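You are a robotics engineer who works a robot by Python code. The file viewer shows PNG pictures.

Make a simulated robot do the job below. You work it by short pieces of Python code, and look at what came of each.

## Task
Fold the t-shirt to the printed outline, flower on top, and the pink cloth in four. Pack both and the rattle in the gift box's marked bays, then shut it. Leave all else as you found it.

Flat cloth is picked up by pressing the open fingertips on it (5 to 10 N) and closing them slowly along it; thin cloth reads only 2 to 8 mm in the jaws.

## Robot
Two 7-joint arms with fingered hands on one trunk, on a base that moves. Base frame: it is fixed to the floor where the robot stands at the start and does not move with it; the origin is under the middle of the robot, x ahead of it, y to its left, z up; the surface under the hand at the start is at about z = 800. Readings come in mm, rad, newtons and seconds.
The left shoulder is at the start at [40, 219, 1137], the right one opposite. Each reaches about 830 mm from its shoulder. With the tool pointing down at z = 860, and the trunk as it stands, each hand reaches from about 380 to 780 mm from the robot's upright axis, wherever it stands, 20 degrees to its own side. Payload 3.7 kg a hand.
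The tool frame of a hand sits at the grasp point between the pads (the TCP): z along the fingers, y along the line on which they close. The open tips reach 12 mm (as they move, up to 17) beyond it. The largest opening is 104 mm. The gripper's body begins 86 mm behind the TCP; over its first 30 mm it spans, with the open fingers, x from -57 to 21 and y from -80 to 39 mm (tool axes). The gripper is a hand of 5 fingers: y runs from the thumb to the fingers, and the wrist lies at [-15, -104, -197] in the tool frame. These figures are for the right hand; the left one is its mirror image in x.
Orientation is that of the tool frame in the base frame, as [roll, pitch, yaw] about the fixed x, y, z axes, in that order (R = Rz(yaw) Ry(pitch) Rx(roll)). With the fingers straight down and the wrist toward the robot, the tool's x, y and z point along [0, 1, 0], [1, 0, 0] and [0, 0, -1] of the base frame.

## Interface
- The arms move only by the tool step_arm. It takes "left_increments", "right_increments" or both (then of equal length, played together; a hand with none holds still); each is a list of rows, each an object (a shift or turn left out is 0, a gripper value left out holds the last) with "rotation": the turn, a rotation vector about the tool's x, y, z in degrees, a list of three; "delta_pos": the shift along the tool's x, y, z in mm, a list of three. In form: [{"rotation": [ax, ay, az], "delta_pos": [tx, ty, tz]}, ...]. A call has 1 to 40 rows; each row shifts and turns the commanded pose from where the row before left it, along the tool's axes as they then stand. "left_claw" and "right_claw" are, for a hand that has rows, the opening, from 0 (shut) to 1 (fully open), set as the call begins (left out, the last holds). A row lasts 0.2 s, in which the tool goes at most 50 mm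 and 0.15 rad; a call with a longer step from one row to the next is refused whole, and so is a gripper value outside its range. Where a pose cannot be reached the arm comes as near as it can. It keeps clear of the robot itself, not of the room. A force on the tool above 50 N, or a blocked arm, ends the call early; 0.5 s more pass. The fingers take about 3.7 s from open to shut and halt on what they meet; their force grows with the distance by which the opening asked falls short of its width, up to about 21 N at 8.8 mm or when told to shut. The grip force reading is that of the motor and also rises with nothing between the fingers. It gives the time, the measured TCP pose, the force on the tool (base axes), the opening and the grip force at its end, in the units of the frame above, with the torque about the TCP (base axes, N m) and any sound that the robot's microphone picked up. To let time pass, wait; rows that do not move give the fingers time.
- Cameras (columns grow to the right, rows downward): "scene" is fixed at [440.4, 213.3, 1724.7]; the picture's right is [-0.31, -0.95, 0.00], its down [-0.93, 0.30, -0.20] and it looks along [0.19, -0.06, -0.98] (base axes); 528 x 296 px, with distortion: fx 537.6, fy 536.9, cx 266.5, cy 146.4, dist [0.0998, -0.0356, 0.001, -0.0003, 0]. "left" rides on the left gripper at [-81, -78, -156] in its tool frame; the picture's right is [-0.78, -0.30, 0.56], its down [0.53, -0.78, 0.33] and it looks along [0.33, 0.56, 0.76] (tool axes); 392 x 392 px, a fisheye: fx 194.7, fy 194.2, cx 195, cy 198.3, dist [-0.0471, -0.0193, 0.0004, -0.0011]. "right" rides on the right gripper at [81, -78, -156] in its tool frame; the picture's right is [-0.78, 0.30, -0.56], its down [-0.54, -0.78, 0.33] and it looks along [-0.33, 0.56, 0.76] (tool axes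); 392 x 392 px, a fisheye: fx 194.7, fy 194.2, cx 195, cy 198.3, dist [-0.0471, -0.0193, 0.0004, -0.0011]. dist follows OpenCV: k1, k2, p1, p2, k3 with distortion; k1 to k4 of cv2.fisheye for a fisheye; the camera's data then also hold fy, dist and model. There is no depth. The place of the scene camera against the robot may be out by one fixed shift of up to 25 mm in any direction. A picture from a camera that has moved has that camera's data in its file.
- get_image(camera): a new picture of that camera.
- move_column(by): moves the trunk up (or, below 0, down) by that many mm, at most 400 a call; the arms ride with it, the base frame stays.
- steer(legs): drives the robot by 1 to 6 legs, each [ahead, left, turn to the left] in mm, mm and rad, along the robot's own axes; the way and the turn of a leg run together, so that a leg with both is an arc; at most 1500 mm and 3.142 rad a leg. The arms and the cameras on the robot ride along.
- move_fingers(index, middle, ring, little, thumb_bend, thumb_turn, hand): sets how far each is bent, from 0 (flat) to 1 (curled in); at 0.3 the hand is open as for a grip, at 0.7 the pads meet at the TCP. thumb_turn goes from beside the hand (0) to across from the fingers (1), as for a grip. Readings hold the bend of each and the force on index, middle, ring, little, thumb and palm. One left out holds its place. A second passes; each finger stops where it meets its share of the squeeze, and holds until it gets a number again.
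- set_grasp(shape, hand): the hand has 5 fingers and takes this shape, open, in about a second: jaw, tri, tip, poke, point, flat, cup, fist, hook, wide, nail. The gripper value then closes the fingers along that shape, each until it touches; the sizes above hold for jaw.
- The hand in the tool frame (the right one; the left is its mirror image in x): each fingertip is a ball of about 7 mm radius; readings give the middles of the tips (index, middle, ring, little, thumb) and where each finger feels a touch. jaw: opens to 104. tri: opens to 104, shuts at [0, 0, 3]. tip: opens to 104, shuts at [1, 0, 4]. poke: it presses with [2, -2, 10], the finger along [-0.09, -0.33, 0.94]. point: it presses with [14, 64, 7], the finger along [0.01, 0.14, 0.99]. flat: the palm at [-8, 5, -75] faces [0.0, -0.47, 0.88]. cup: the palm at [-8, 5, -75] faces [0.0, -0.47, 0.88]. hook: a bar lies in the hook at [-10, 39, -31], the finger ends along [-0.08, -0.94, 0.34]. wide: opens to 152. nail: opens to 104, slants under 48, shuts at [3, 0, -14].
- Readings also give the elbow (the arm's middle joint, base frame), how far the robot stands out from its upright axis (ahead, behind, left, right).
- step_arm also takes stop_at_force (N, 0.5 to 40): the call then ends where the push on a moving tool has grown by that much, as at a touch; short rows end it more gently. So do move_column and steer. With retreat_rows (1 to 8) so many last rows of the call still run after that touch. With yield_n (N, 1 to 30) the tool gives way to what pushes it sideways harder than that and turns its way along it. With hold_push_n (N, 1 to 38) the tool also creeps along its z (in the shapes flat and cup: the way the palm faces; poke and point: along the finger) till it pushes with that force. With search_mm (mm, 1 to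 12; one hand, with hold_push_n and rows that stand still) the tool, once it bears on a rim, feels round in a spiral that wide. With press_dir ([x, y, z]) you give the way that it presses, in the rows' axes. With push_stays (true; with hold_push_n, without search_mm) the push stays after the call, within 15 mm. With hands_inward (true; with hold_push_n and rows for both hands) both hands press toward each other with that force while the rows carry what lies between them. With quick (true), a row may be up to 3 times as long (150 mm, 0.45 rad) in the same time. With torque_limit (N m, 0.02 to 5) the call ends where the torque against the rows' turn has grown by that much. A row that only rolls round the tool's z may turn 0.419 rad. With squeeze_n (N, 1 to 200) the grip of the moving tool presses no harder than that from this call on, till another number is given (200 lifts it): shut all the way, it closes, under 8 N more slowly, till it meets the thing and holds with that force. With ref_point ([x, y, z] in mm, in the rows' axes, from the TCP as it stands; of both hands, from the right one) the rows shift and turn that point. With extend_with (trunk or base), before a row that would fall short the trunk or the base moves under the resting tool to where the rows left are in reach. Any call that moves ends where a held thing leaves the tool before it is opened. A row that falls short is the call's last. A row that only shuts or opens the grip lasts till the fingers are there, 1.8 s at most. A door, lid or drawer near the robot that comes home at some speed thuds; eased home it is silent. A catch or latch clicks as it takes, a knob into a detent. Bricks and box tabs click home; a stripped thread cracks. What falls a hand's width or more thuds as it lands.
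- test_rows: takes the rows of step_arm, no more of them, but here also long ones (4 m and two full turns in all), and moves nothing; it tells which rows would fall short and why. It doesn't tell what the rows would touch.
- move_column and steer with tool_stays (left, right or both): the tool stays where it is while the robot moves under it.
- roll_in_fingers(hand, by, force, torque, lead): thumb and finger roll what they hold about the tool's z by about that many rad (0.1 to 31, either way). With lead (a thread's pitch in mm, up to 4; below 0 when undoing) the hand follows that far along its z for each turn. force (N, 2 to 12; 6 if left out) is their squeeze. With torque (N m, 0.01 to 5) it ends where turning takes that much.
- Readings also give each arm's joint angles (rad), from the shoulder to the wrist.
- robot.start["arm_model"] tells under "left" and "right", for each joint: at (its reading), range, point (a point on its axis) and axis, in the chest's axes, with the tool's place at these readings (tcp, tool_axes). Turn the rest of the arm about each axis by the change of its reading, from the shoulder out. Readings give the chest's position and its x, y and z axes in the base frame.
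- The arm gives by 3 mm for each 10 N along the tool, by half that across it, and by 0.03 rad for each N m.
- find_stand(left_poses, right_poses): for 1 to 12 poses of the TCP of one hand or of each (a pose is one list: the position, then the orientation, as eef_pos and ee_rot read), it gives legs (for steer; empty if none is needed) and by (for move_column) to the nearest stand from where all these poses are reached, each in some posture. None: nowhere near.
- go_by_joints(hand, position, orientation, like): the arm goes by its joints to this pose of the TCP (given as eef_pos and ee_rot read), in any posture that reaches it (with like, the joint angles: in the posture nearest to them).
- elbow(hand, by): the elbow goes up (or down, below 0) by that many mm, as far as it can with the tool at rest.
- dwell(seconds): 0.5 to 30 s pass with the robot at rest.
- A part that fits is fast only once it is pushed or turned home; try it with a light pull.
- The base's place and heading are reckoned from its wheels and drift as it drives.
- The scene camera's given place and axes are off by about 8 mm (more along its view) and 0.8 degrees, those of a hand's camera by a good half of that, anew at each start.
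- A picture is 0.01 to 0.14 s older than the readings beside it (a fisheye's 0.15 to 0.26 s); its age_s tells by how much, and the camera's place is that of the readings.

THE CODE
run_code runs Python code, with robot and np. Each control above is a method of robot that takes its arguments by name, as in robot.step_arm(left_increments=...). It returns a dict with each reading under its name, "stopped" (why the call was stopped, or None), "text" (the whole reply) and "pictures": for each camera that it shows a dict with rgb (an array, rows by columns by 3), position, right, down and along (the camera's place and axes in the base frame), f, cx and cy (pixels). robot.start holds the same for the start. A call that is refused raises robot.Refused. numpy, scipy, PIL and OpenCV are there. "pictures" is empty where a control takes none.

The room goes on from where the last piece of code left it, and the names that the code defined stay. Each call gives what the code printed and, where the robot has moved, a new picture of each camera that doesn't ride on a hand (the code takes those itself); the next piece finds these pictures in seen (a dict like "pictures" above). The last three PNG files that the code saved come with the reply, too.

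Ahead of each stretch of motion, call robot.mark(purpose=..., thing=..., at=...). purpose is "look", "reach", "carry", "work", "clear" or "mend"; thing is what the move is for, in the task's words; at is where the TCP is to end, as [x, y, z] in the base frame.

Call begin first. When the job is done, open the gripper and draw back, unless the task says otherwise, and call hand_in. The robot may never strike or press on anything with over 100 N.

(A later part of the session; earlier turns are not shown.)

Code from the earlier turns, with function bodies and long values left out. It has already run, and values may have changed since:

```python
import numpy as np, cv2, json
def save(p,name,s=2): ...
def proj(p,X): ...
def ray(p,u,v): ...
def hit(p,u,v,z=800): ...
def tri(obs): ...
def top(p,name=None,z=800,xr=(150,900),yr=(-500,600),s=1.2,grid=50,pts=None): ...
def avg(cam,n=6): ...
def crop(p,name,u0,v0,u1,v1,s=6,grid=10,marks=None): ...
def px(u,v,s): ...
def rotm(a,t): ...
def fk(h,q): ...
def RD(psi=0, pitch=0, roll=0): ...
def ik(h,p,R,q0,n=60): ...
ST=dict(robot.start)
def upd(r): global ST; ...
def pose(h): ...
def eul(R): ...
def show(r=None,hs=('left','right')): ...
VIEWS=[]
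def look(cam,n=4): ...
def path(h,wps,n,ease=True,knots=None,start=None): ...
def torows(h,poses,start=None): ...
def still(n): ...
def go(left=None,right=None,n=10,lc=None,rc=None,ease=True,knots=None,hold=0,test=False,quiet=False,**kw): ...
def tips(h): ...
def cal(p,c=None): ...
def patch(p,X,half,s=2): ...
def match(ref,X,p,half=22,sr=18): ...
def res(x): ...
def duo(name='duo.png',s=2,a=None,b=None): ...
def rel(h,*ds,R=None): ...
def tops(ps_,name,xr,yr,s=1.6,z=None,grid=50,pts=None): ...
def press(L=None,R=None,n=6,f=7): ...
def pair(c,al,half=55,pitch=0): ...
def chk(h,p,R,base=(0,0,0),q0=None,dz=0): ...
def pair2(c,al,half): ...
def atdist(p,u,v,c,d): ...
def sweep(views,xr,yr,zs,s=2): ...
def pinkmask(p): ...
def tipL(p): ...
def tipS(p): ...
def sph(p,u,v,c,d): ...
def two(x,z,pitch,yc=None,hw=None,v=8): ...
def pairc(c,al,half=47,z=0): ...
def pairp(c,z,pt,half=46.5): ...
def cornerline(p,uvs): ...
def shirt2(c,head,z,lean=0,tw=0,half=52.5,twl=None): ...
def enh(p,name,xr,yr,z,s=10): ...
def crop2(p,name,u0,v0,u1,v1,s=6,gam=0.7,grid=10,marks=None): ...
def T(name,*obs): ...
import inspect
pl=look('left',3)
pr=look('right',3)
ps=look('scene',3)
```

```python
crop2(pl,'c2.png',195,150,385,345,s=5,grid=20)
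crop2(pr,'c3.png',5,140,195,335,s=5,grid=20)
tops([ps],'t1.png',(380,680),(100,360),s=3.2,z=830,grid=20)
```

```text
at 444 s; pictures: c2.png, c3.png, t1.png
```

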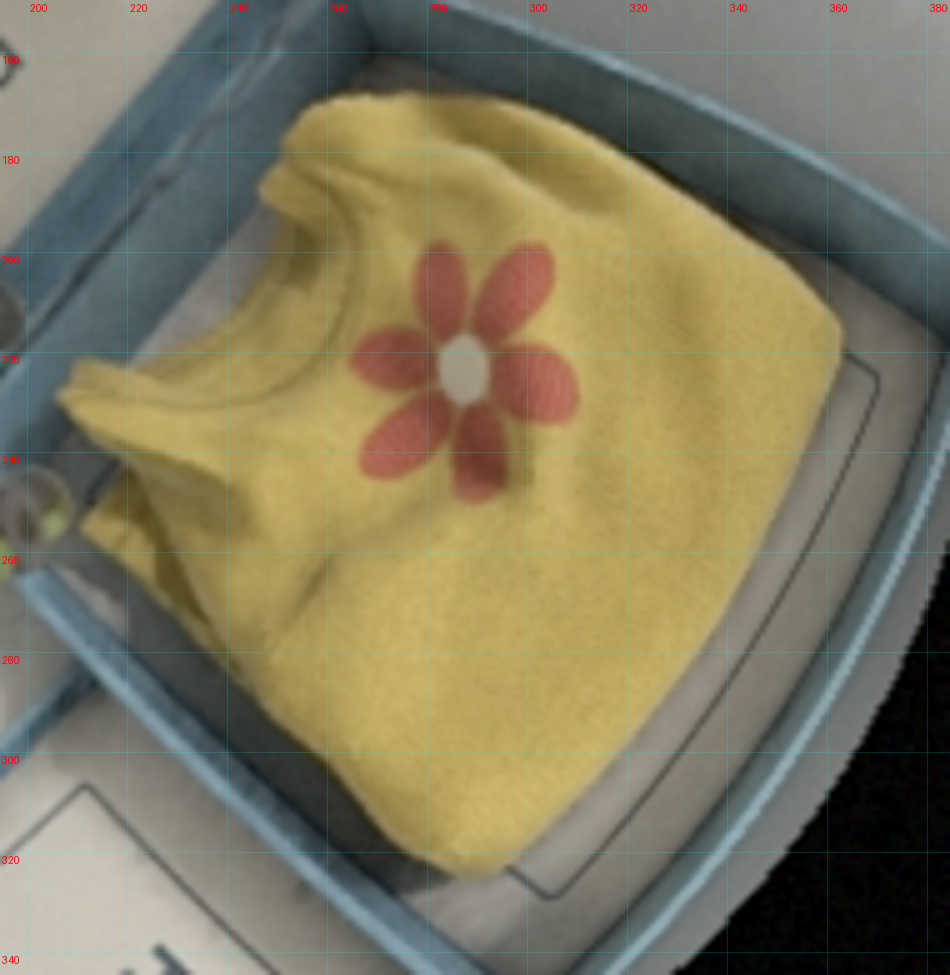

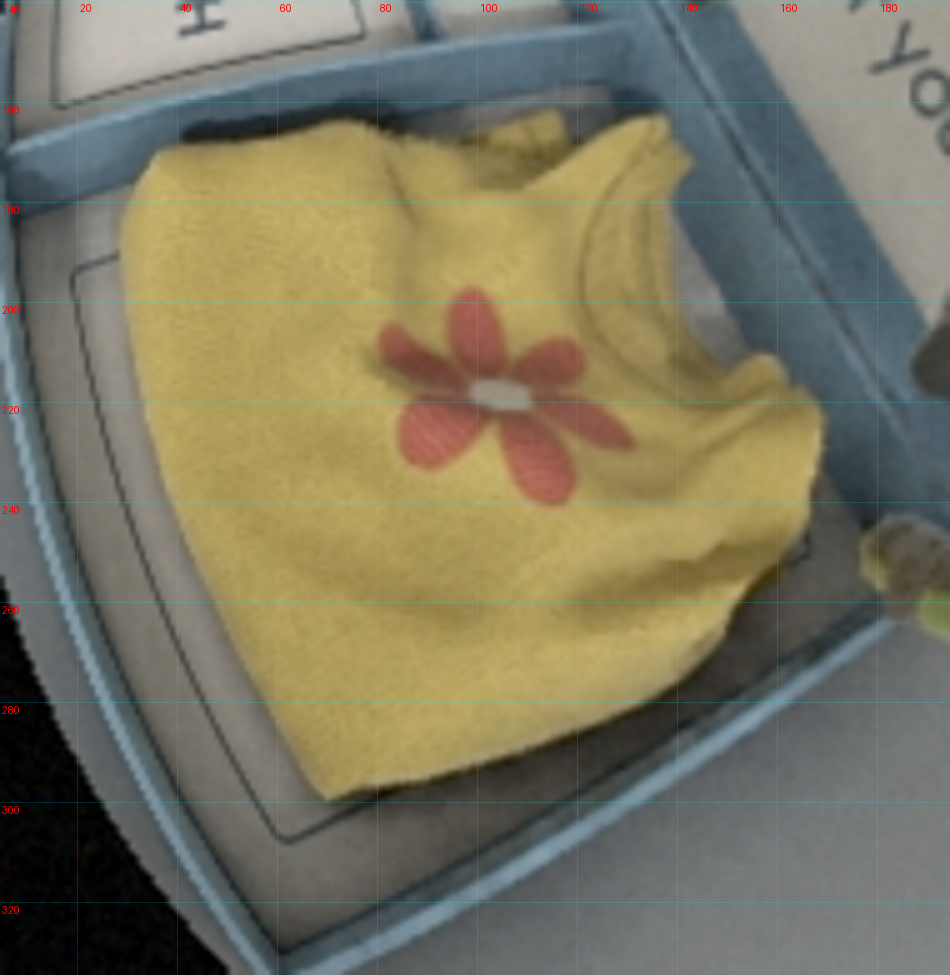

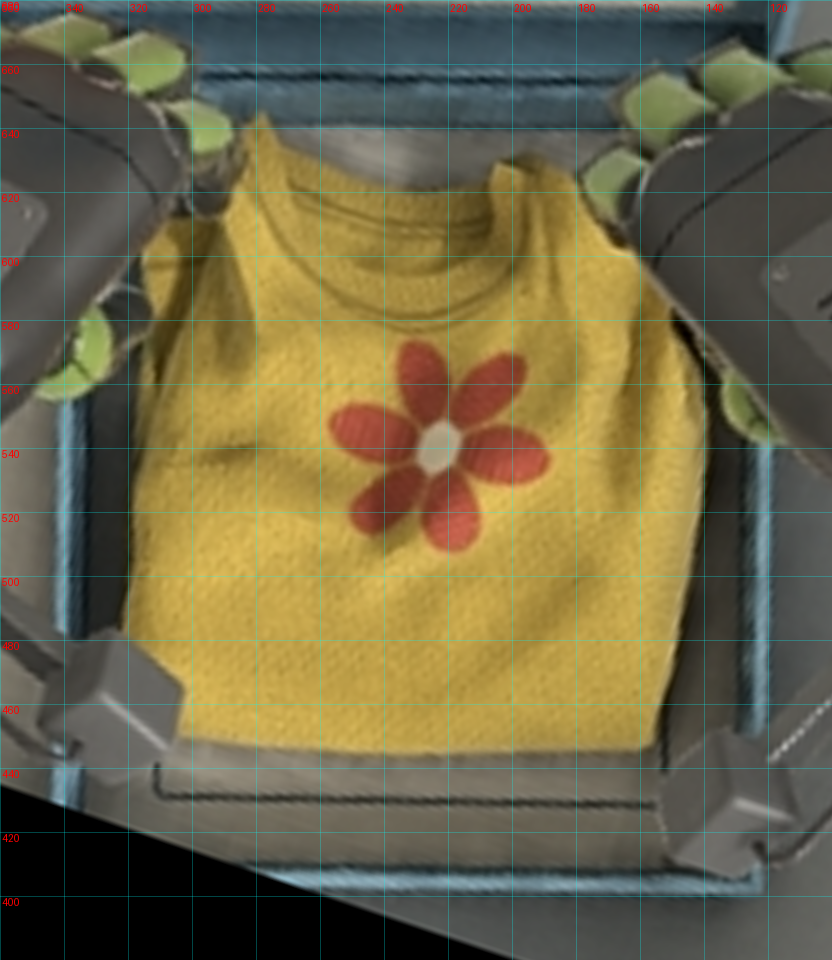

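```python
cl=cal(pl);cr=cal(pr);cs=cal(ps)
T('collar L tip',(cl,206.5,229),(cr,137.5,163),(cs,188.5,154))
T('collar R tip',(cl,246.5,187),(cr,158,210.5),(cs,233.5,148.5))
T('flower',(cl,287.3,223.3),(cr,104.5,218.5),(cs,239.8,203))
T('fold R corner',(cl,363,216),(cr,70,299.5),(cs,297.5,245))
T('outline near R',(cl,370,225),(cr,62,308))
T('outline near L',(cl,305,329),(cr,19,194),(cs,208.5,287))
T('hem L',(cl,211,254),(cr,115.5,162),(cs,174,183))
T('outline far R',(cr,166,250),(cs,297.5,245)) if False else None
print(hit(cr,166,250,805))
for z in (810,820,830,840): print(z,hit(cs,289,190,z),hit(cs,186,235,z),hit(cs,191,255,z),hit(cr,130,281,z),hit(cl,280,320,z))
```

```text
collar L tip [638. 284. 834.] [[0.3, 0.8], [4.9, 1.9], [-2.4, 4.1]]
collar R tip [627. 202. 832.] [[0.2, 3.8], [3.8, -1.3], [2.0, 1.0]]
flower [538. 220. 837.] [[1.2, 3.6], [3.3, -2.0], [1.9, 0.1]]
fold R corner [448. 155. 827.] [[2.4, 2.3], [2.7, -2.1], [0.8, -0.6]]
outline near R [430. 149. 806.] [[1.7, 1.5], [2.5, -0.7]]
outline near L [432. 311. 801.] [[0.7, 3.7], [2.1, -0.2], [1.3, -1.3]]
hem L [609. 311. 820.] [[1.0, 4.6], [2.4, -1.6], [2.5, -1.4]]
[611.61768719 147.03451499 805.        ]
810 [536.71869884 138.78056799 810.        ] [520.93260221 322.95378743 810.        ] [487.69526046 324.42131109 810.        ] [530.11731655 137.62196179 810.        ] [475.09795813 315.94673423 810.        ]
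820 [535.71671451 139.54699599 820.        ] [520.10671599 321.66571404 820.        ] [487.24014566 323.11686708 820.        ] [526.24100844 138.22356892 820.        ] [474.62855729 314.52151699 820.        ]
830 [534.71473018 140.31342398 830.        ] [519.28082978 320.37764066 830.        ] [486.78503086 321.81242308 830.        ] [522.36470033 138.82517605 830.        ] [474.15915645 313.09629975 830.        ]
840 [533.71274585 141.07985198 840.        ] [518.45494357 319.08956727 840.        ] [486.32991606 320.50797908 840.        ] [518.48839222 139.42678317 840.        ] [473.68975561 311.6710825  840.        ]
at 444 s; pictures: none, as the robot has not moved
```

```python
B=tuple(ST['robot x, y, heading'])
print(B, ST['stands out'])
q=ST['left_joint angles']
for p,a in [((330,22,817),(-90,0,0)),((330,22,900),(-90,0,0)),((330,22,960),(-90,0,0)),((330,22,817),(-85,0,0)),((330,22,817),(-90,10,0)),((430,250,990),(-45,5,0)),((540,438,950),(0,15,0)),((455,438,828),(0,0,0)),((620,438,835),(0,15,0))]:
    print(p,a,chk('left',p,RD(*a),base=B,q0=q))
print(len(VIEWS))
for i,v in enumerate(VIEWS[-12:]): print(i,v['cam'],v['t'],np.round(v['position']))
```

```text
(-30.4, -2.1, 0.165) [720.0, 360.0, 410.0, 350.0]
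(330, 22, 817) (-90, 0, 0) err0/0 mg0.68 q[ 0.87  0.4  -1.13  1.84  1.3  -1.26 -0.54] elb[187. 366. 953.]
(330, 22, 900) (-90, 0, 0) err0/0 mg0.60 q[ 1.11  0.43 -1.16  1.91  1.47 -1.29 -0.39] elb[ 219.  378. 1012.]
(330, 22, 960) (-90, 0, 0) err0/0 mg0.60 q[ 1.27  0.43 -1.15  1.92  1.61 -1.31 -0.32] elb[ 236.  380. 1058.]
(330, 22, 817) (-85, 0, 0) err0/0 mg0.64 q[ 0.85  0.41 -1.12  1.87  1.23 -1.25 -0.43] elb[181. 368. 947.]
(330, 22, 817) (-90, 10, 0) err0/0 mg0.68 q[ 0.72  0.43 -0.97  1.83  1.37 -1.21 -0.7 ] elb[154. 371. 923.]
(430, 250, 990) (-45, 5, 0) err0/0 mg0.68 q[ 1.07  0.86 -0.75  1.83  1.46 -1.33 -0.16] elb[ 130.  482. 1046.]
(540, 438, 950) (0, 15, 0) err0/0 mg0.87 q[ 0.82  0.75 -0.39  1.49  0.85 -1.14  0.08] elb[122. 460. 990.]
(455, 438, 828) (0, 0, 0) err0/0 mg0.84 q[ 0.57  0.85 -0.42  1.58  0.89 -1.17  0.13] elb[ 64. 473. 966.]
(620, 438, 835) (0, 15, 0) err0/0 mg0.86 q[ 0.89  0.46 -0.38  0.92  0.77 -0.83 -0.23] elb[182. 392. 971.]
316
0 scene 436.7 [ 440.  213. 1725.]
1 left 436.7 [466. 268. 998.]
2 right 436.7 [436. 170. 983.]
3 left 436.7 [466. 268. 998.]
4 right 436.7 [436. 170. 983.]
5 scene 436.7 [ 440.  213. 1725.]
6 left 438.4 [484. 268. 992.]
7 right 438.4 [456. 174. 979.]
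8 scene 438.4 [ 440.  213. 1725.]
9 left 444.3 [ 463.  282. 1061.]
10 right 444.3 [ 438.  154. 1051.]
11 scene 444.3 [ 440.  213. 1725.]
at 444 s; pictures: none, as the robot has not moved
```

```python
out=[]
for i,v in enumerate(VIEWS):
    if v['cam']!='scene' and v['t']>150:
        m=pinkmask(v)
        out.append((i,v['cam'],v['t'],int(m.sum())))
print([o for o in out if o[3]>1500])
tops([ps],'t1.png',(230,430),(-130,70),s=4,z=808,grid=20)
```

```text
[(111, 'left', 151.0, 9128), (112, 'right', 151.0, 11748), (114, 'left', 151.0, 9107), (115, 'right', 151.0, 11752), (117, 'left', 155.3, 9008), (118, 'right', 155.3, 11922), (119, 'left', 159.4, 9227), (120, 'right', 159.4, 14080), (121, 'left', 166.4, 2480), (122, 'left', 166.4, 2652), (123, 'right', 166.4, 4194), (125, 'left', 172.2, 1749), (126, 'right', 172.2, 5436), (127, 'left', 180.0, 6506), (128, 'right', 180.0, 5108), (131, 'left', 182.8, 4414), (133, 'left', 187.5, 4170), (135, 'left', 193.1, 1854), (136, 'left', 193.1, 1845), (138, 'left', 193.1, 1851), (141, 'left', 196.4, 1727), (142, 'left', 196.4, 1695), (144, 'left', 202.1, 1613), (145, 'right', 202.1, 1670), (146, 'left', 202.1, 1616), (147, 'right', 202.1, 1679), (149, 'left', 204.4, 1712), (150, 'right', 204.4, 3380), (152, 'right', 209.1, 2131), (155, 'right', 209.1, 2118), (160, 'right', 209.1, 2119), (163, 'right', 209.1, 2127), (165, 'right', 210.0, 2071), (168, 'right', 214.8, 3932), (172, 'right', 220.7, 3918), (175, 'right', 222.4, 3934), (177, 'right', 223.3, 3916), (183, 'right', 233.0, 3885), (185, 'left', 235.0, 1941), (186, 'right', 235.0, 3926), (188, 'left', 236.7, 2705), (189, 'right', 236.7, 3897), (190, 'left', 236.7, 2693), (194, 'right', 239.6, 3932), (220, 'right', 284.6, 4143), (224, 'right', 292.9, 4123), (226, 'left', 295.7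, 2235), (227, 'right', 295.7, 4182), (229, 'left', 301.7, 1928), (230, 'right', 301.7, 5569), (232, 'right', 303.5, 5577), (234, 'left', 305.5, 2140), (235, 'right', 305.5, 5595), (236, 'left', 305.5, 2130), (237, 'right', 305.5, 5599), (240, 'right', 307.4, 5599), (243, 'left', 315.1, 1656), (244, 'right', 315.1, 5583), (250, 'left', 334.3, 2160), (251, 'right', 334.3, 5569), (253, 'left', 337.3, 5356), (254, 'right', 337.3, 5571), (257, 'right', 340.6, 5564), (259, 'left', 345.7, 2233), (260, 'right', 345.7, 4756), (263, 'right', 351.4, 4758), (268, 'right', 360.7, 4743), (271, 'right', 361.8, 4740), (273, 'left', 369.6, 2110), (274, 'right', 369.6, 4298), (275, 'left', 373.1, 2518), (276, 'right', 373.1, 4275), (277, 'left', 376.9, 2576), (278, 'left', 378.8, 2378), (279, 'right', 378.8, 4293), (283, 'left', 389.1, 2252), (284, 'right', 389.1, 3168), (285, 'left', 389.1, 2234), (286, 'right', 389.1, 3167), (292, 'left', 406.8, 2636), (295, 'right', 414.8, 3490), (296, 'right', 421.8, 1748), (297, 'right', 428.5, 1503), (299, 'left', 430.2, 2569), (300, 'right', 430.2, 4011), (302, 'left', 433.7, 2428), (303, 'right', 433.7, 3573)]
at 444 s; pictures: t1.png
```

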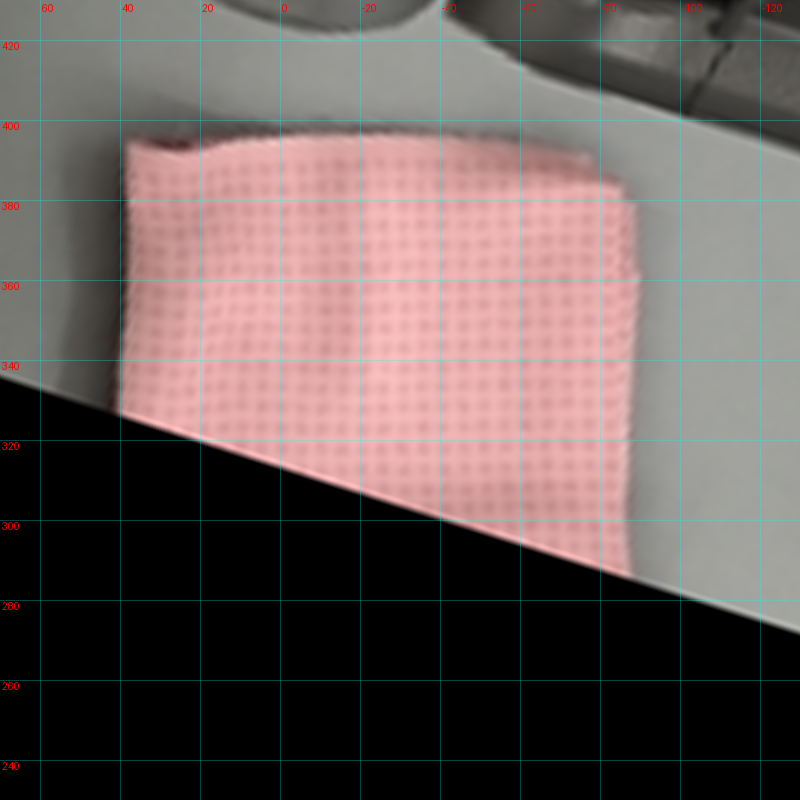

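```python
robot.mark(purpose='reach',thing='pink cloth',at=[326,14,855])
L=[((540,250,935),RD(-38,6,-2)),((390,90,915),RD(-78,2,0)),((326,14,858),RD(-90,0,0))]
Rr=[((545,80,945),RD(32,10,0)),((465,-110,985),RD(22,5,0)),((430,-190,1000),RD(18,0,0))]
r=go(left=L,right=Rr,n=20,test=True)
print(r['text'][:600] if r else r)
```

```text
TEST every row is in reach
left fingertips at the last pose, as now bent (base frame): [[320.0, -6.0, 852.0], [337.0, -6.0, 852.0], [353.0, -7.0, 856.0], [369.0, -8.0, 868.0], [326.0, 35.0, 854.0]]
right fingertips at the last pose, as now bent (base frame): [[449.0, -179.0, 997.0], [455.0, -195.0, 997.0], [459.0, -211.0, 1000.0], [467.0, -224.0, 1013.0], [412.0, -197.0, 998.0]]
every row is in reach
left fingertips at the last pose, as now bent (base frame): [[320.0, -6.0, 852.0], [337.0, -6.0, 852.0], [353.0, -7.0, 856.0], [369.0, -8.0, 868.0], [326.0, 35.0, 854.0]]
right fingertips at the last pose, as now bent (base frame): [[449.0, -179.0, 997.0], [455.0, -195.0, 997.0], [459.0, -211.0, 1000.0], [467.0, -224.0, 1013.0], [412.0, -197.0, 998.0]]
at 444 s; pictures: scene
```

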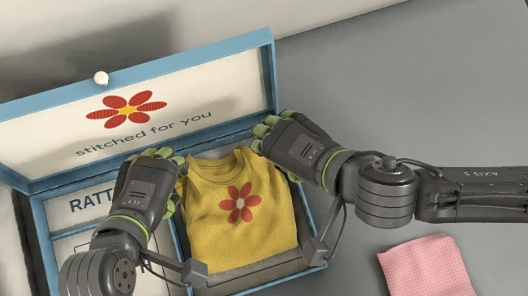

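```python
r=go(left=L,right=Rr,n=20,lc=0.42)
pl=look('left',3); pr=look('right',3); ps=look('scene',2)
cl=cal(pl);cr=cal(pr);cs=cal(ps)
duo()
tops([pl],'t1.png',(230,430),(-130,70),s=4,z=812,grid=20)
print(tips('left'))
```

```text
t 449.4 stopped None
  left [326.4  13.7 856.6] psi -90 z [ 0.  0. -1.] F [0.5, 0.0, -0.1] w 41.5 gf 0.0 ff [0.1, 0.1, 0.0, 0.0, 0.0, 0.0] 
      q [0.716, 0.223, -0.817, 1.885, 1.154, -1.6, -0.541] elb [174.0, 311.9, 910.0]
  right [ 431.2 -190.6 1000.8] psi 18 z [-0. -0. -1.] F [0.2, 0.2, -0.2] w 26.9 gf 0.1 ff [0.0, 0.0, 0.0, 0.0, 0.0, 0.1] 
      q [1.436, 1.278, -1.173, 2.251, 1.239, -1.363, 0.824] elb [200.9, -487.1, 1128.8]
  >> ["left joints allow a turn about the tool's z of: [2.793, -1.571]", "right joints allow a turn about the tool's z of: [2.443, -3.665]"]
[[320.25047119 -15.87068363 851.78149764]
 [337.74999257 -15.4081998  852.51828801]
 [353.74070997 -16.45311038 856.14666492]
 [369.21336774 -17.72859929 868.57324891]
 [325.96461471  42.91223722 853.5039321 ]]
at 449 s; pictures: scene, duo.png, t1.png
```

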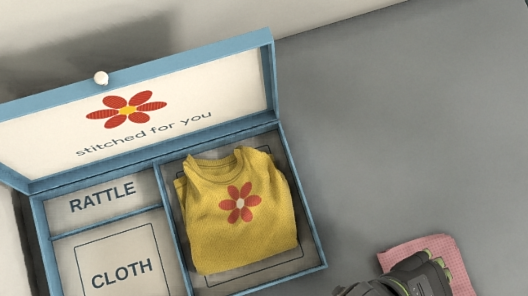

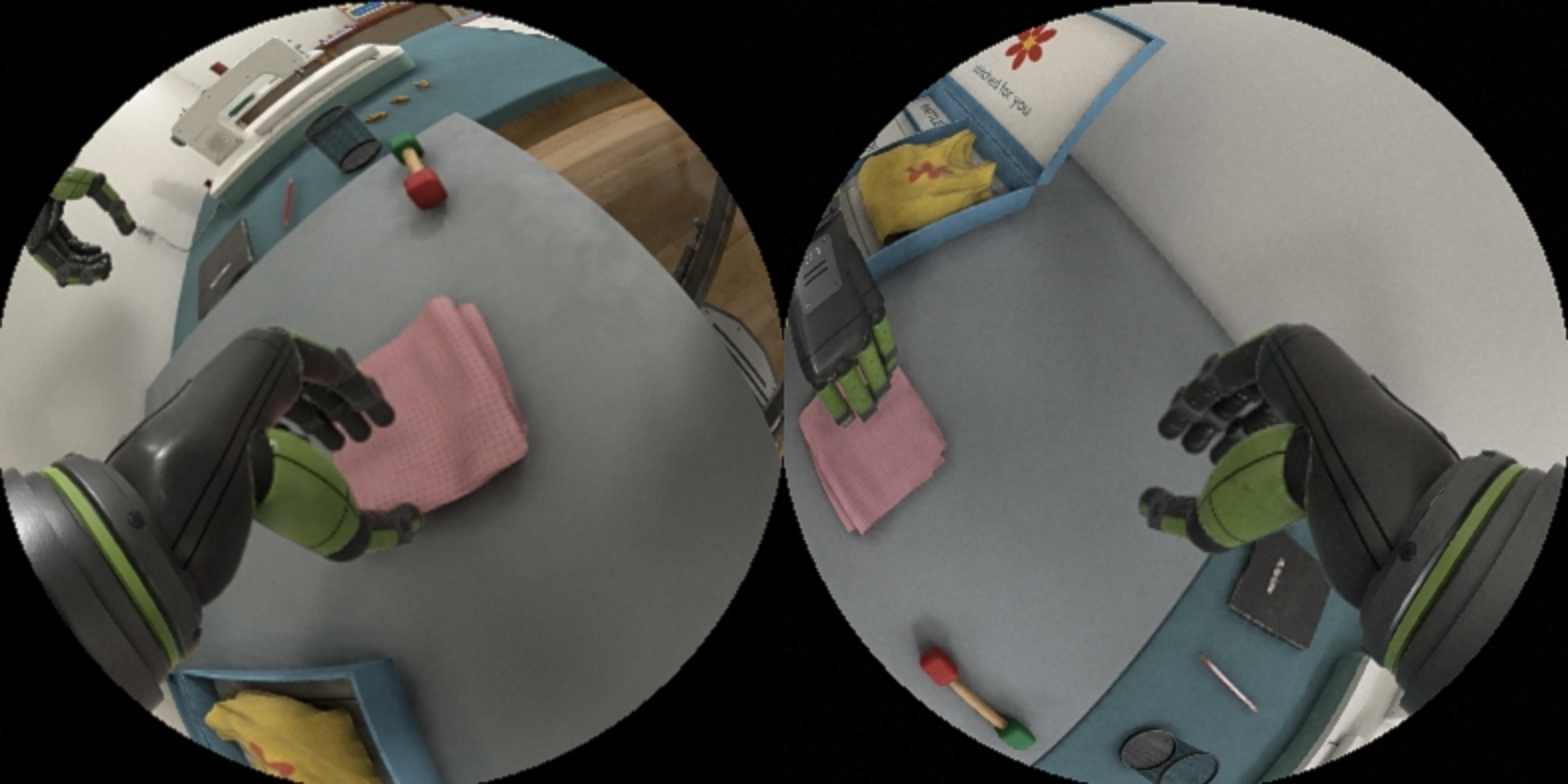

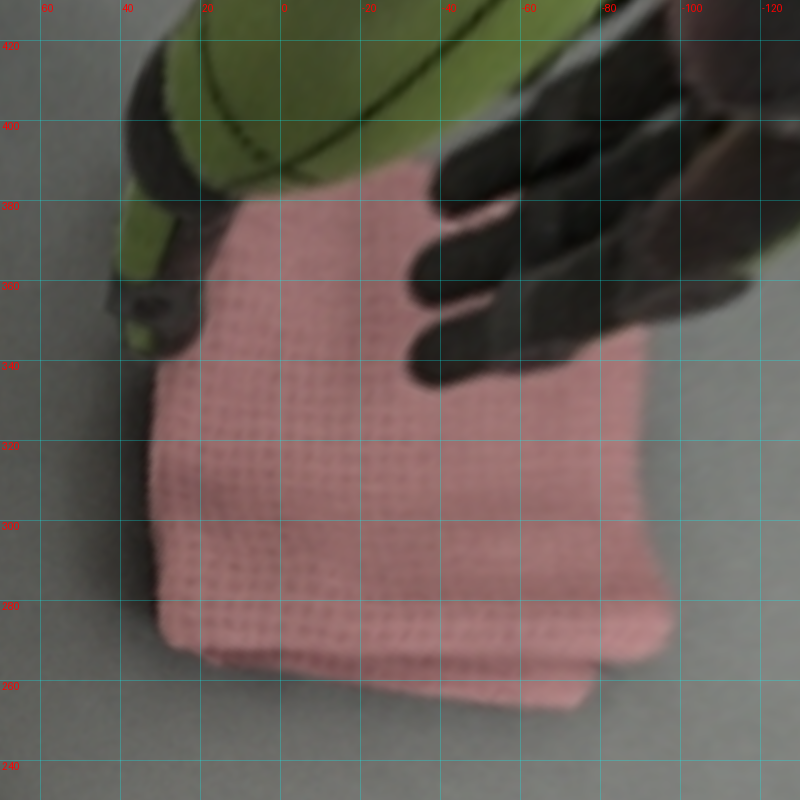

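```python
robot.mark(purpose='reach',thing='pink cloth',at=[326,16,820])
r=robot.elbow(hand='left',by=70); upd(r); show(r,('left',))
r=go(left=[((326,16,828),RD(-90,5,0))],n=5,stop_at_force=5)
r=go([],None,n=6,hold_push_n=7)
print(tips('left'), ST.get('left_touch'))
pl=look('left',2); pr=look('right',2)
crop2(pl,'c2.png',140,130,300,290,s=5,grid=20)
crop2(pr,'c3.png',0,150,130,280,s=6,grid=20)
```

```text
t 450.5 stopped None
  left [326.6  14.  856.3] psi -90 z [ 0.    0.01 -1.  ] F [0.4, -0.1, -0.3] w 41.5 gf 0.0 ff [0.1, 0.1, 0.0, 0.1, 0.0, 0.0] 
      q [0.988, 0.394, -1.155, 1.883, 1.36, -1.283, -0.44] elb [203.9, 366.9, 978.9]
t 452.1 stopped None
  left [326.   16.1 828.2] psi -90 z [-0.   -0.09 -1.  ] F [0.2, -0.4, -0.1] w 41.5 gf 0.2 ff [0.1, 0.0, 0.0, 0.0, 0.0, 0.1] 
      q [0.883, 0.447, -1.136, 1.866, 1.372, -1.171, -0.555] elb [179.0, 378.0, 957.0]
  >> ["left joints allow a turn about the tool's z of: [2.793, -1.745]"]
t 453.4 stopped None
  left [326.1  14.8 816.7] psi -90 z [ 0.   -0.09 -1.  ] F [0.1, 0.6, 7.4] w 42.2 gf 0.0 ff [0.0, 0.0, 0.1, 0.0, 7.8, 0.0] 
      q [0.866, 0.44, -1.148, 1.845, 1.354, -1.155, -0.574] elb [176.9, 376.0, 952.0]
  >> ["left joints allow a turn about the tool's z of: [2.793, -1.92]"]
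[[320.15371186 -15.12986226 814.62515   ]
 [337.64935225 -14.48240344 815.31316503]
 [353.64515942 -15.07999393 819.01951612]
 [369.12051082 -15.1007992  831.5080335 ]
 [325.76344075  44.32484281 811.16552756]] [None, None, None, None, [-4.6, -33.8, 12.4]]
at 453 s; pictures: scene, c2.png, c3.png
```

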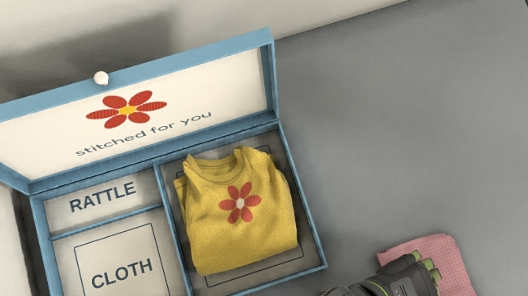

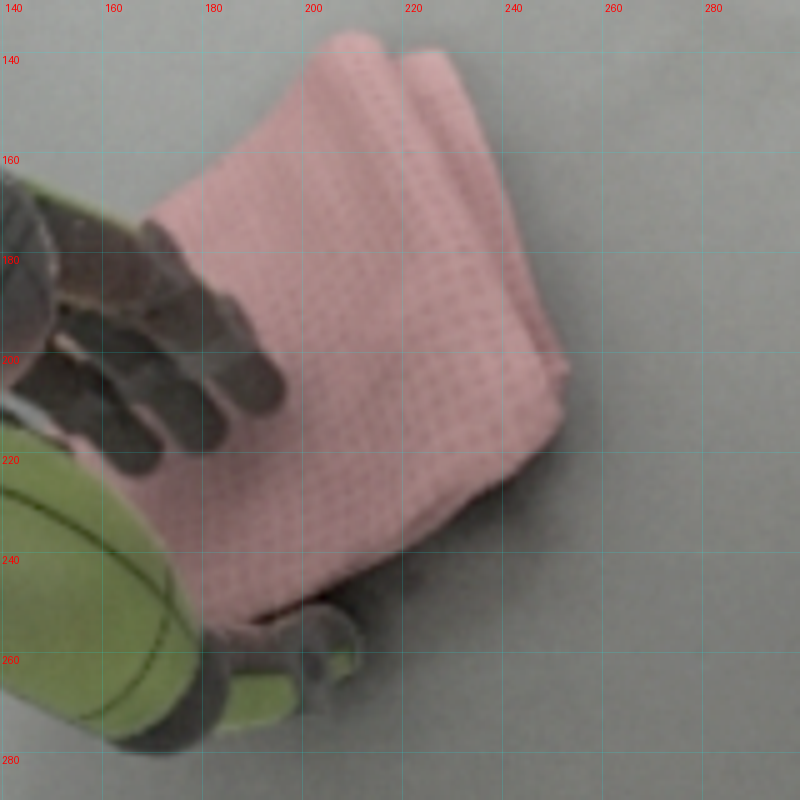

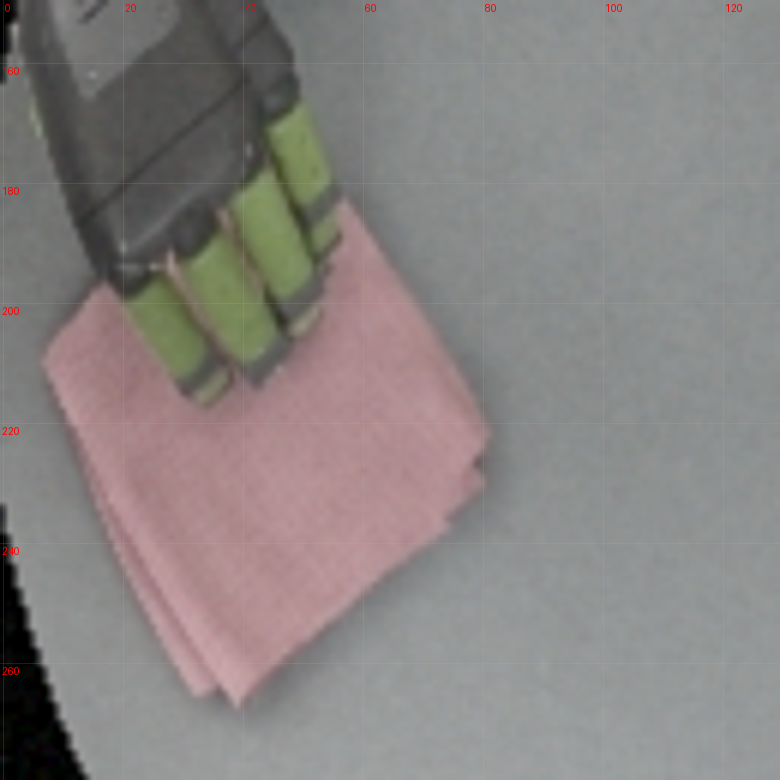

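```python
robot.mark(purpose='work',thing='pink cloth',at=[326,16,816])
p,R=pose('left')
r=go(left=[((p[0],p[1]+0.5,p[2]),RD(-90,0,0))],n=4,hold=2,hold_push_n=7)
print(tips('left'), ST.get('left_touch'))
pl=look('left',2)
crop2(pl,'c2.png',140,130,300,290,s=5,grid=20)
```

```text
t 455.1 stopped None
  left [325.9  13.8 816.1] psi -90 z [ 0.   -0.01 -1.  ] F [1.0, -0.1, 7.6] w 43.9 gf 0.2 ff [0.0, 0.0, 0.0, 0.1, 0.0, 0.0] 
      q [0.908, 0.405, -1.182, 1.84, 1.311, -1.213, -0.513] elb [189.0, 367.0, 958.9]
  >> ["left joints allow a turn about the tool's z of: [2.793, -1.745]"]
[[319.8        -15.84812393 811.71380036]
 [336.7        -15.62059477 814.31153601]
 [353.3        -16.30254832 816.01885535]
 [368.8        -17.37113455 828.43087064]
 [325.7         43.66760444 812.88344828]] [None, None, None, None, [-4.6, -33.8, 12.4]]
at 455 s; pictures: scene, c2.png
```

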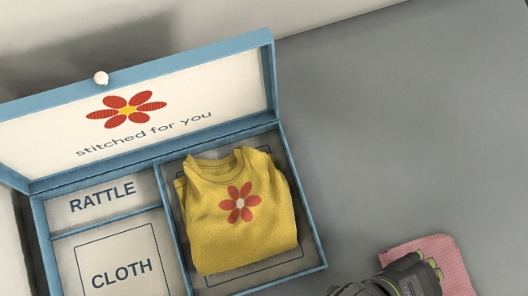

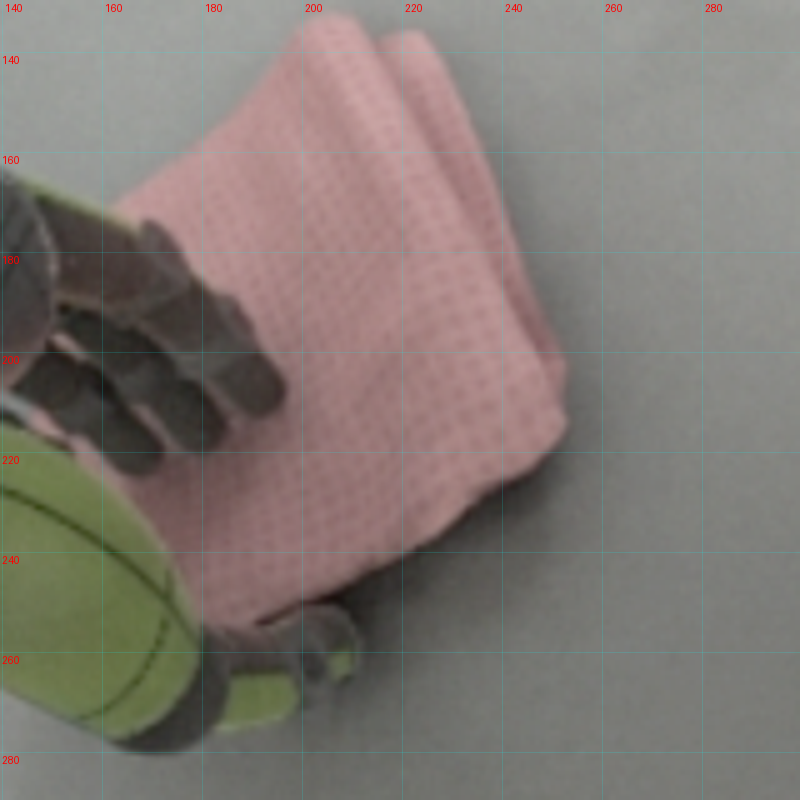

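```python
p,R=pose('left')
r=go(left=[((p[0],p[1],p[2]),RD(-90,1,-2.5))],n=10,lc=0,hold_push_n=7,ease=False)
print(tips('left'))
pl=look('left',2); pr=look('right',2)
crop2(pl,'c2.png',140,130,300,290,s=5,grid=20)
crop2(pr,'c3.png',0,150,130,280,s=6,grid=20)
```

```text
t 457.6 stopped None
  left [325.8  14.9 816.1] psi -90 z [-0.04 -0.01 -1.  ] F [0.6, 1.0, 7.0] w 0.0 gf 21.4 ff [0.0, 0.0, 0.0, 0.0, 0.0, 0.1] 
      q [0.913, 0.394, -1.175, 1.805, 1.358, -1.234, -0.531] elb [192.1, 365.2, 959.2]
  >> ["left joints allow a turn about the tool's z of: [2.793, -1.745]"]
[[320.23382587  11.59327113 812.55412216]
 [336.83114884  11.29687141 812.19215922]
 [352.07904739  14.84232001 815.04722211]
 [369.34276401  12.86804296 826.58612667]
 [326.43762272  26.76182433 812.74879711]]
at 458 s; pictures: scene, c2.png, c3.png
```

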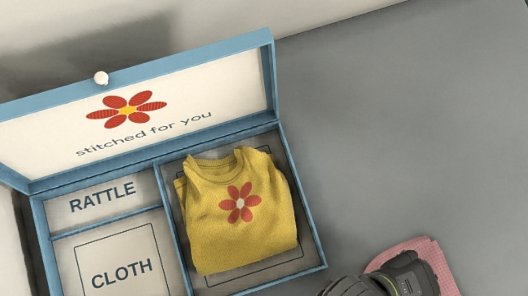

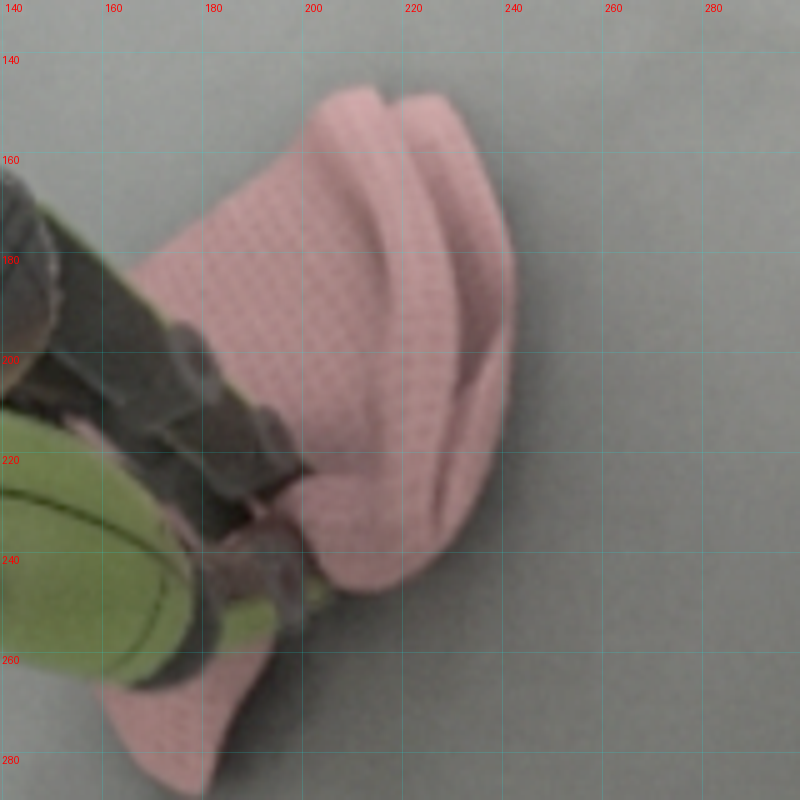

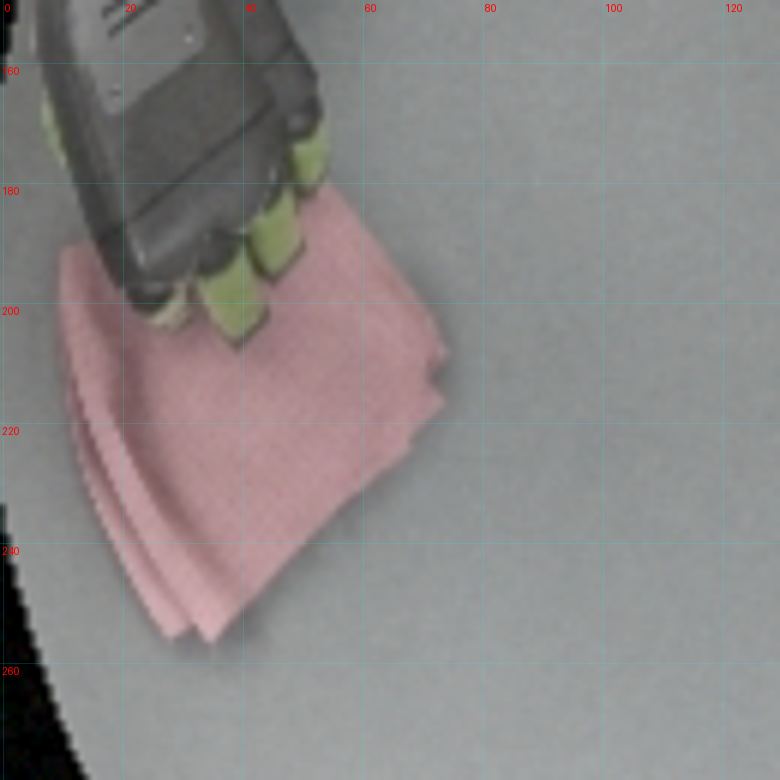

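```python
robot.mark(purpose='carry',thing='pink cloth',at=[345,50,965])
r=go(left=[((326,14,850),RD(-90,2,-2)),((330,22,910),RD(-88,4,0)),((345,50,965),RD(-80,6,0))],n=12)
pl=look('left',3); pr=look('right',3); ps=look('scene',2)
cl=cal(pl);cr=cal(pr);cs=cal(ps)
duo()
crop2(pl,'c2.png',120,150,300,330,s=5,grid=20)
```

```text
t 460.7 stopped None
  left [345.4  49.3 961.6] psi -80 z [ 0.01 -0.1  -1.  ] F [0.4, -0.5, -0.5] w 0.0 gf 21.0 ff [0.1, 0.1, 0.0, 0.0, 0.0, 0.1] 
      q [1.096, 0.497, -0.949, 1.97, 1.503, -1.342, -0.26] elb [204.1, 398.9, 1016.3]
  >> ["left joints allow a turn about the tool's z of: [2.967, -3.491]"]
at 461 s; pictures: scene, duo.png, c2.png
```

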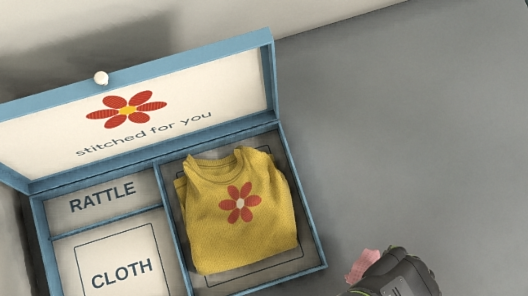

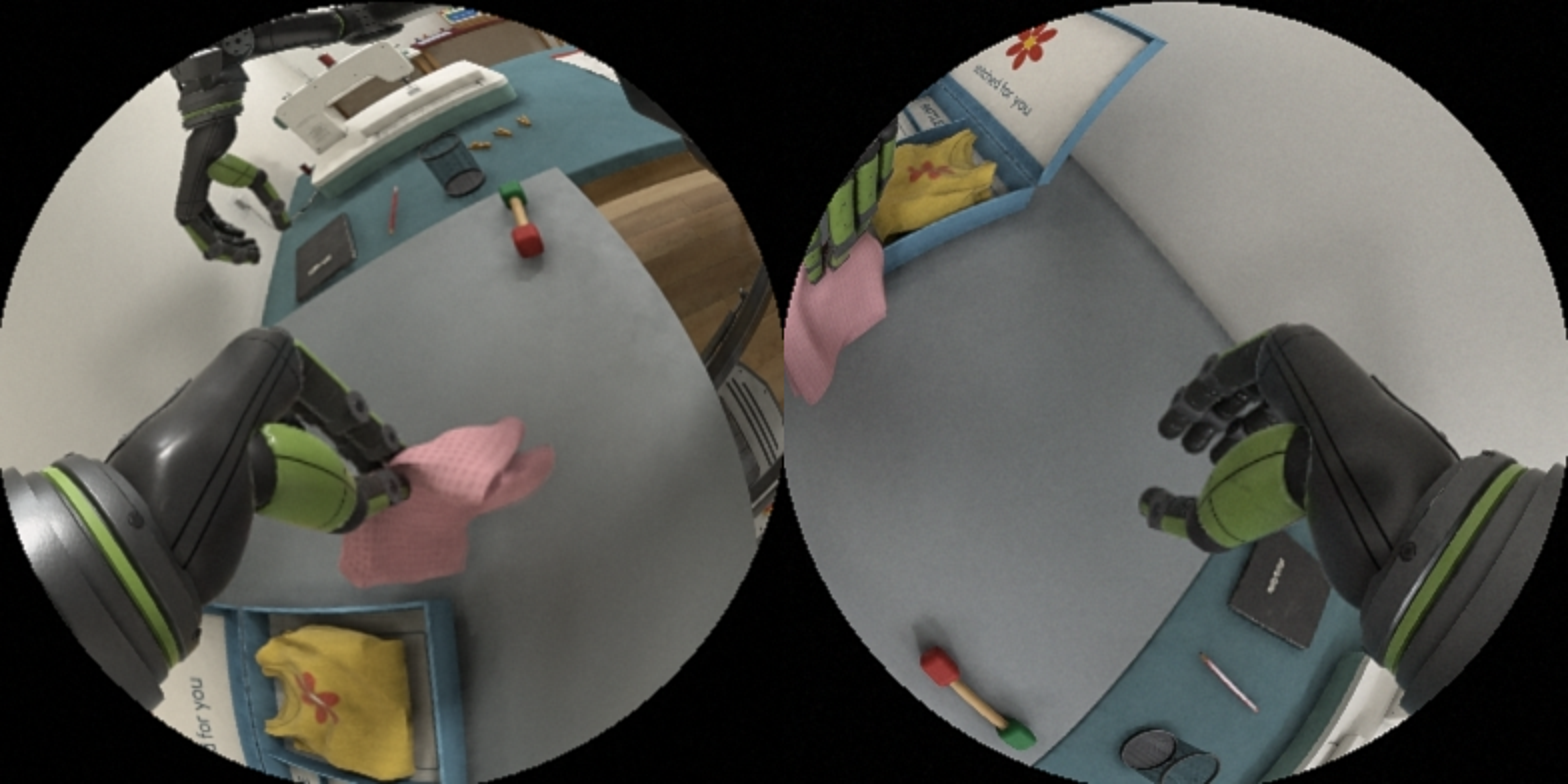

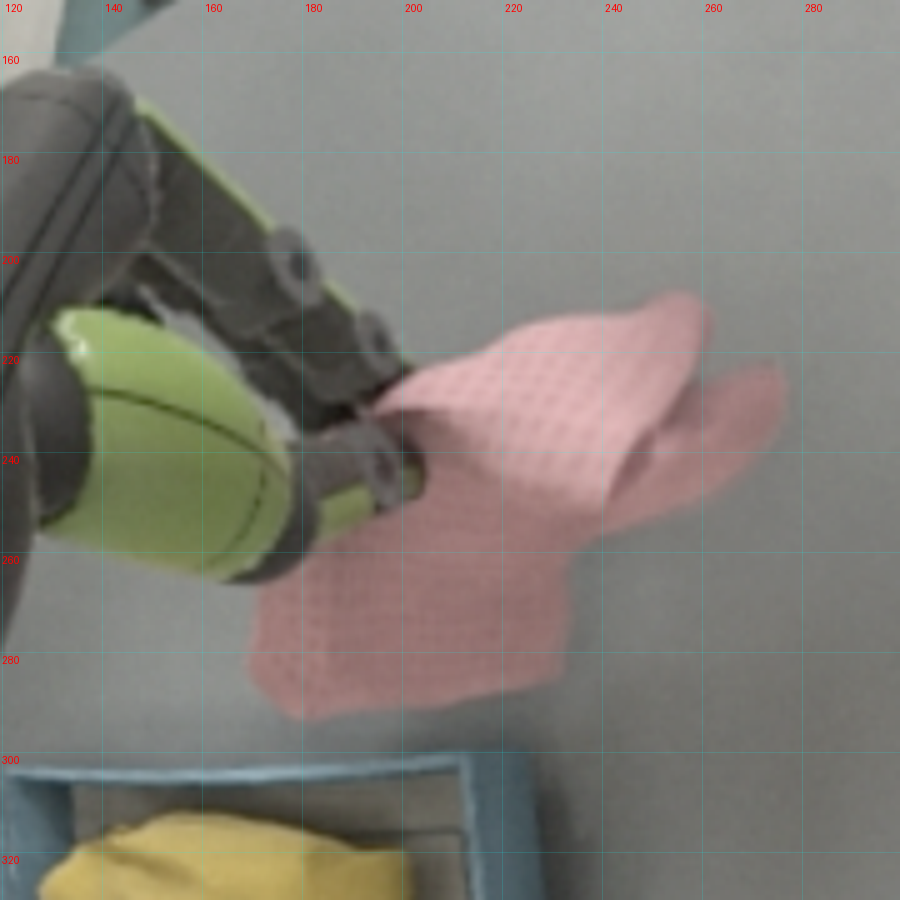

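```python
crop2(pr,'c3.png',0,95,80,215,s=8,grid=10)
crop2(ps,'c1.png',330,235,420,296,s=8,grid=10)
# epipolar help: project rays of the left-camera corners into right and scene
for nm,(u,v) in dict(topA=(257,209),botA=(275,226),dfc=(240,251),botB=(232,284),fold2=(178,292),fold2b=(169,282)).items():
    print(nm)
    for z in (940,920,900,880,860,840):
        X=hit(cl,u,v,z); print('  ',np.round(X),np.round(proj(cr,X)),np.round(proj(cs,X)), round(float(np.linalg.norm(X-np.array([345,50,965])))))
```

```text
topA
   [284.  42. 940.] [ -9. 170.] [424. 335.] 66
   [288.  31. 920.] [ -3. 180.] [426. 327.] 75
   [292.  21. 900.] [  4. 189.] [427. 320.] 89
   [296.  11. 880.] [ 11. 198.] [428. 313.] 105
   [300.   1. 860.] [ 17. 205.] [430. 307.] 124
   [304.  -9. 840.] [ 24. 212.] [431. 301.] 144
botA
   [272.  65. 940.] [-14. 164.] [411. 350.] 78
   [275.  57. 920.] [-10. 172.] [412. 343.] 84
   [277.  50. 900.] [ -6. 181.] [412. 337.] 94
   [280.  43. 880.] [ -1. 188.] [412. 332.] 107
   [283.  36. 860.] [  4. 195.] [413. 326.] 123
   [285.  28. 840.] [ 10. 202.] [413. 321.] 140
dfc
   [310.  76. 940.] [ -1. 142.] [392. 323.] 50
   [318.  70. 920.] [  4. 150.] [391. 315.] 56
   [325.  64. 900.] [ 10. 156.] [390. 307.] 69
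   [332.  58. 880.] [ 16. 163.] [389. 299.] 86
   [339.  52. 860.] [ 22. 168.] [388. 292.] 105
   [347.  46. 840.] [ 28. 174.] [387. 285.] 125
botB
   [324. 105. 940.] [  3. 126.] [368. 320.] 64
   [333. 103. 920.] [  8. 131.] [365. 311.] 70
   [342. 100. 900.] [ 13. 136.] [362. 303.] 82
   [351.  98. 880.] [ 18. 141.] [359. 295.] 98
   [359.  95. 860.] [ 23. 145.] [356. 288.] 115
   [368.  93. 840.] [ 28. 150.] [353. 281.] 134
fold2
   [388. 103. 940.] [ 32. 105.] [353. 273.] 73
   [405. 100. 920.] [ 40. 109.] [348. 260.] 90
   [421.  97. 900.] [ 48. 114.] [344. 248.] 111
   [438.  95. 880.] [ 55. 118.] [340. 237.] 134
   [454.  92. 860.] [ 62. 122.] [336. 227.] 157
   [471.  89. 840.] [ 69. 125.] [333. 217.] 182
fold2b
   [400.  89. 940.] [ 39. 106.] [359. 261.] 72
   [418.  85. 920.] [ 48. 110.] [355. 247.] 93
   [436.  81. 900.] [ 57. 115.] [351. 235.] 116
   [454.  76. 880.] [ 66. 120.] [348. 223.] 141
   [472.  72. 860.] [ 73. 124.] [344. 212.] 166
   [490.  68. 840.] [ 81. 128.] [341. 201.] 192
at 461 s; pictures: c3.png, c1.png
```

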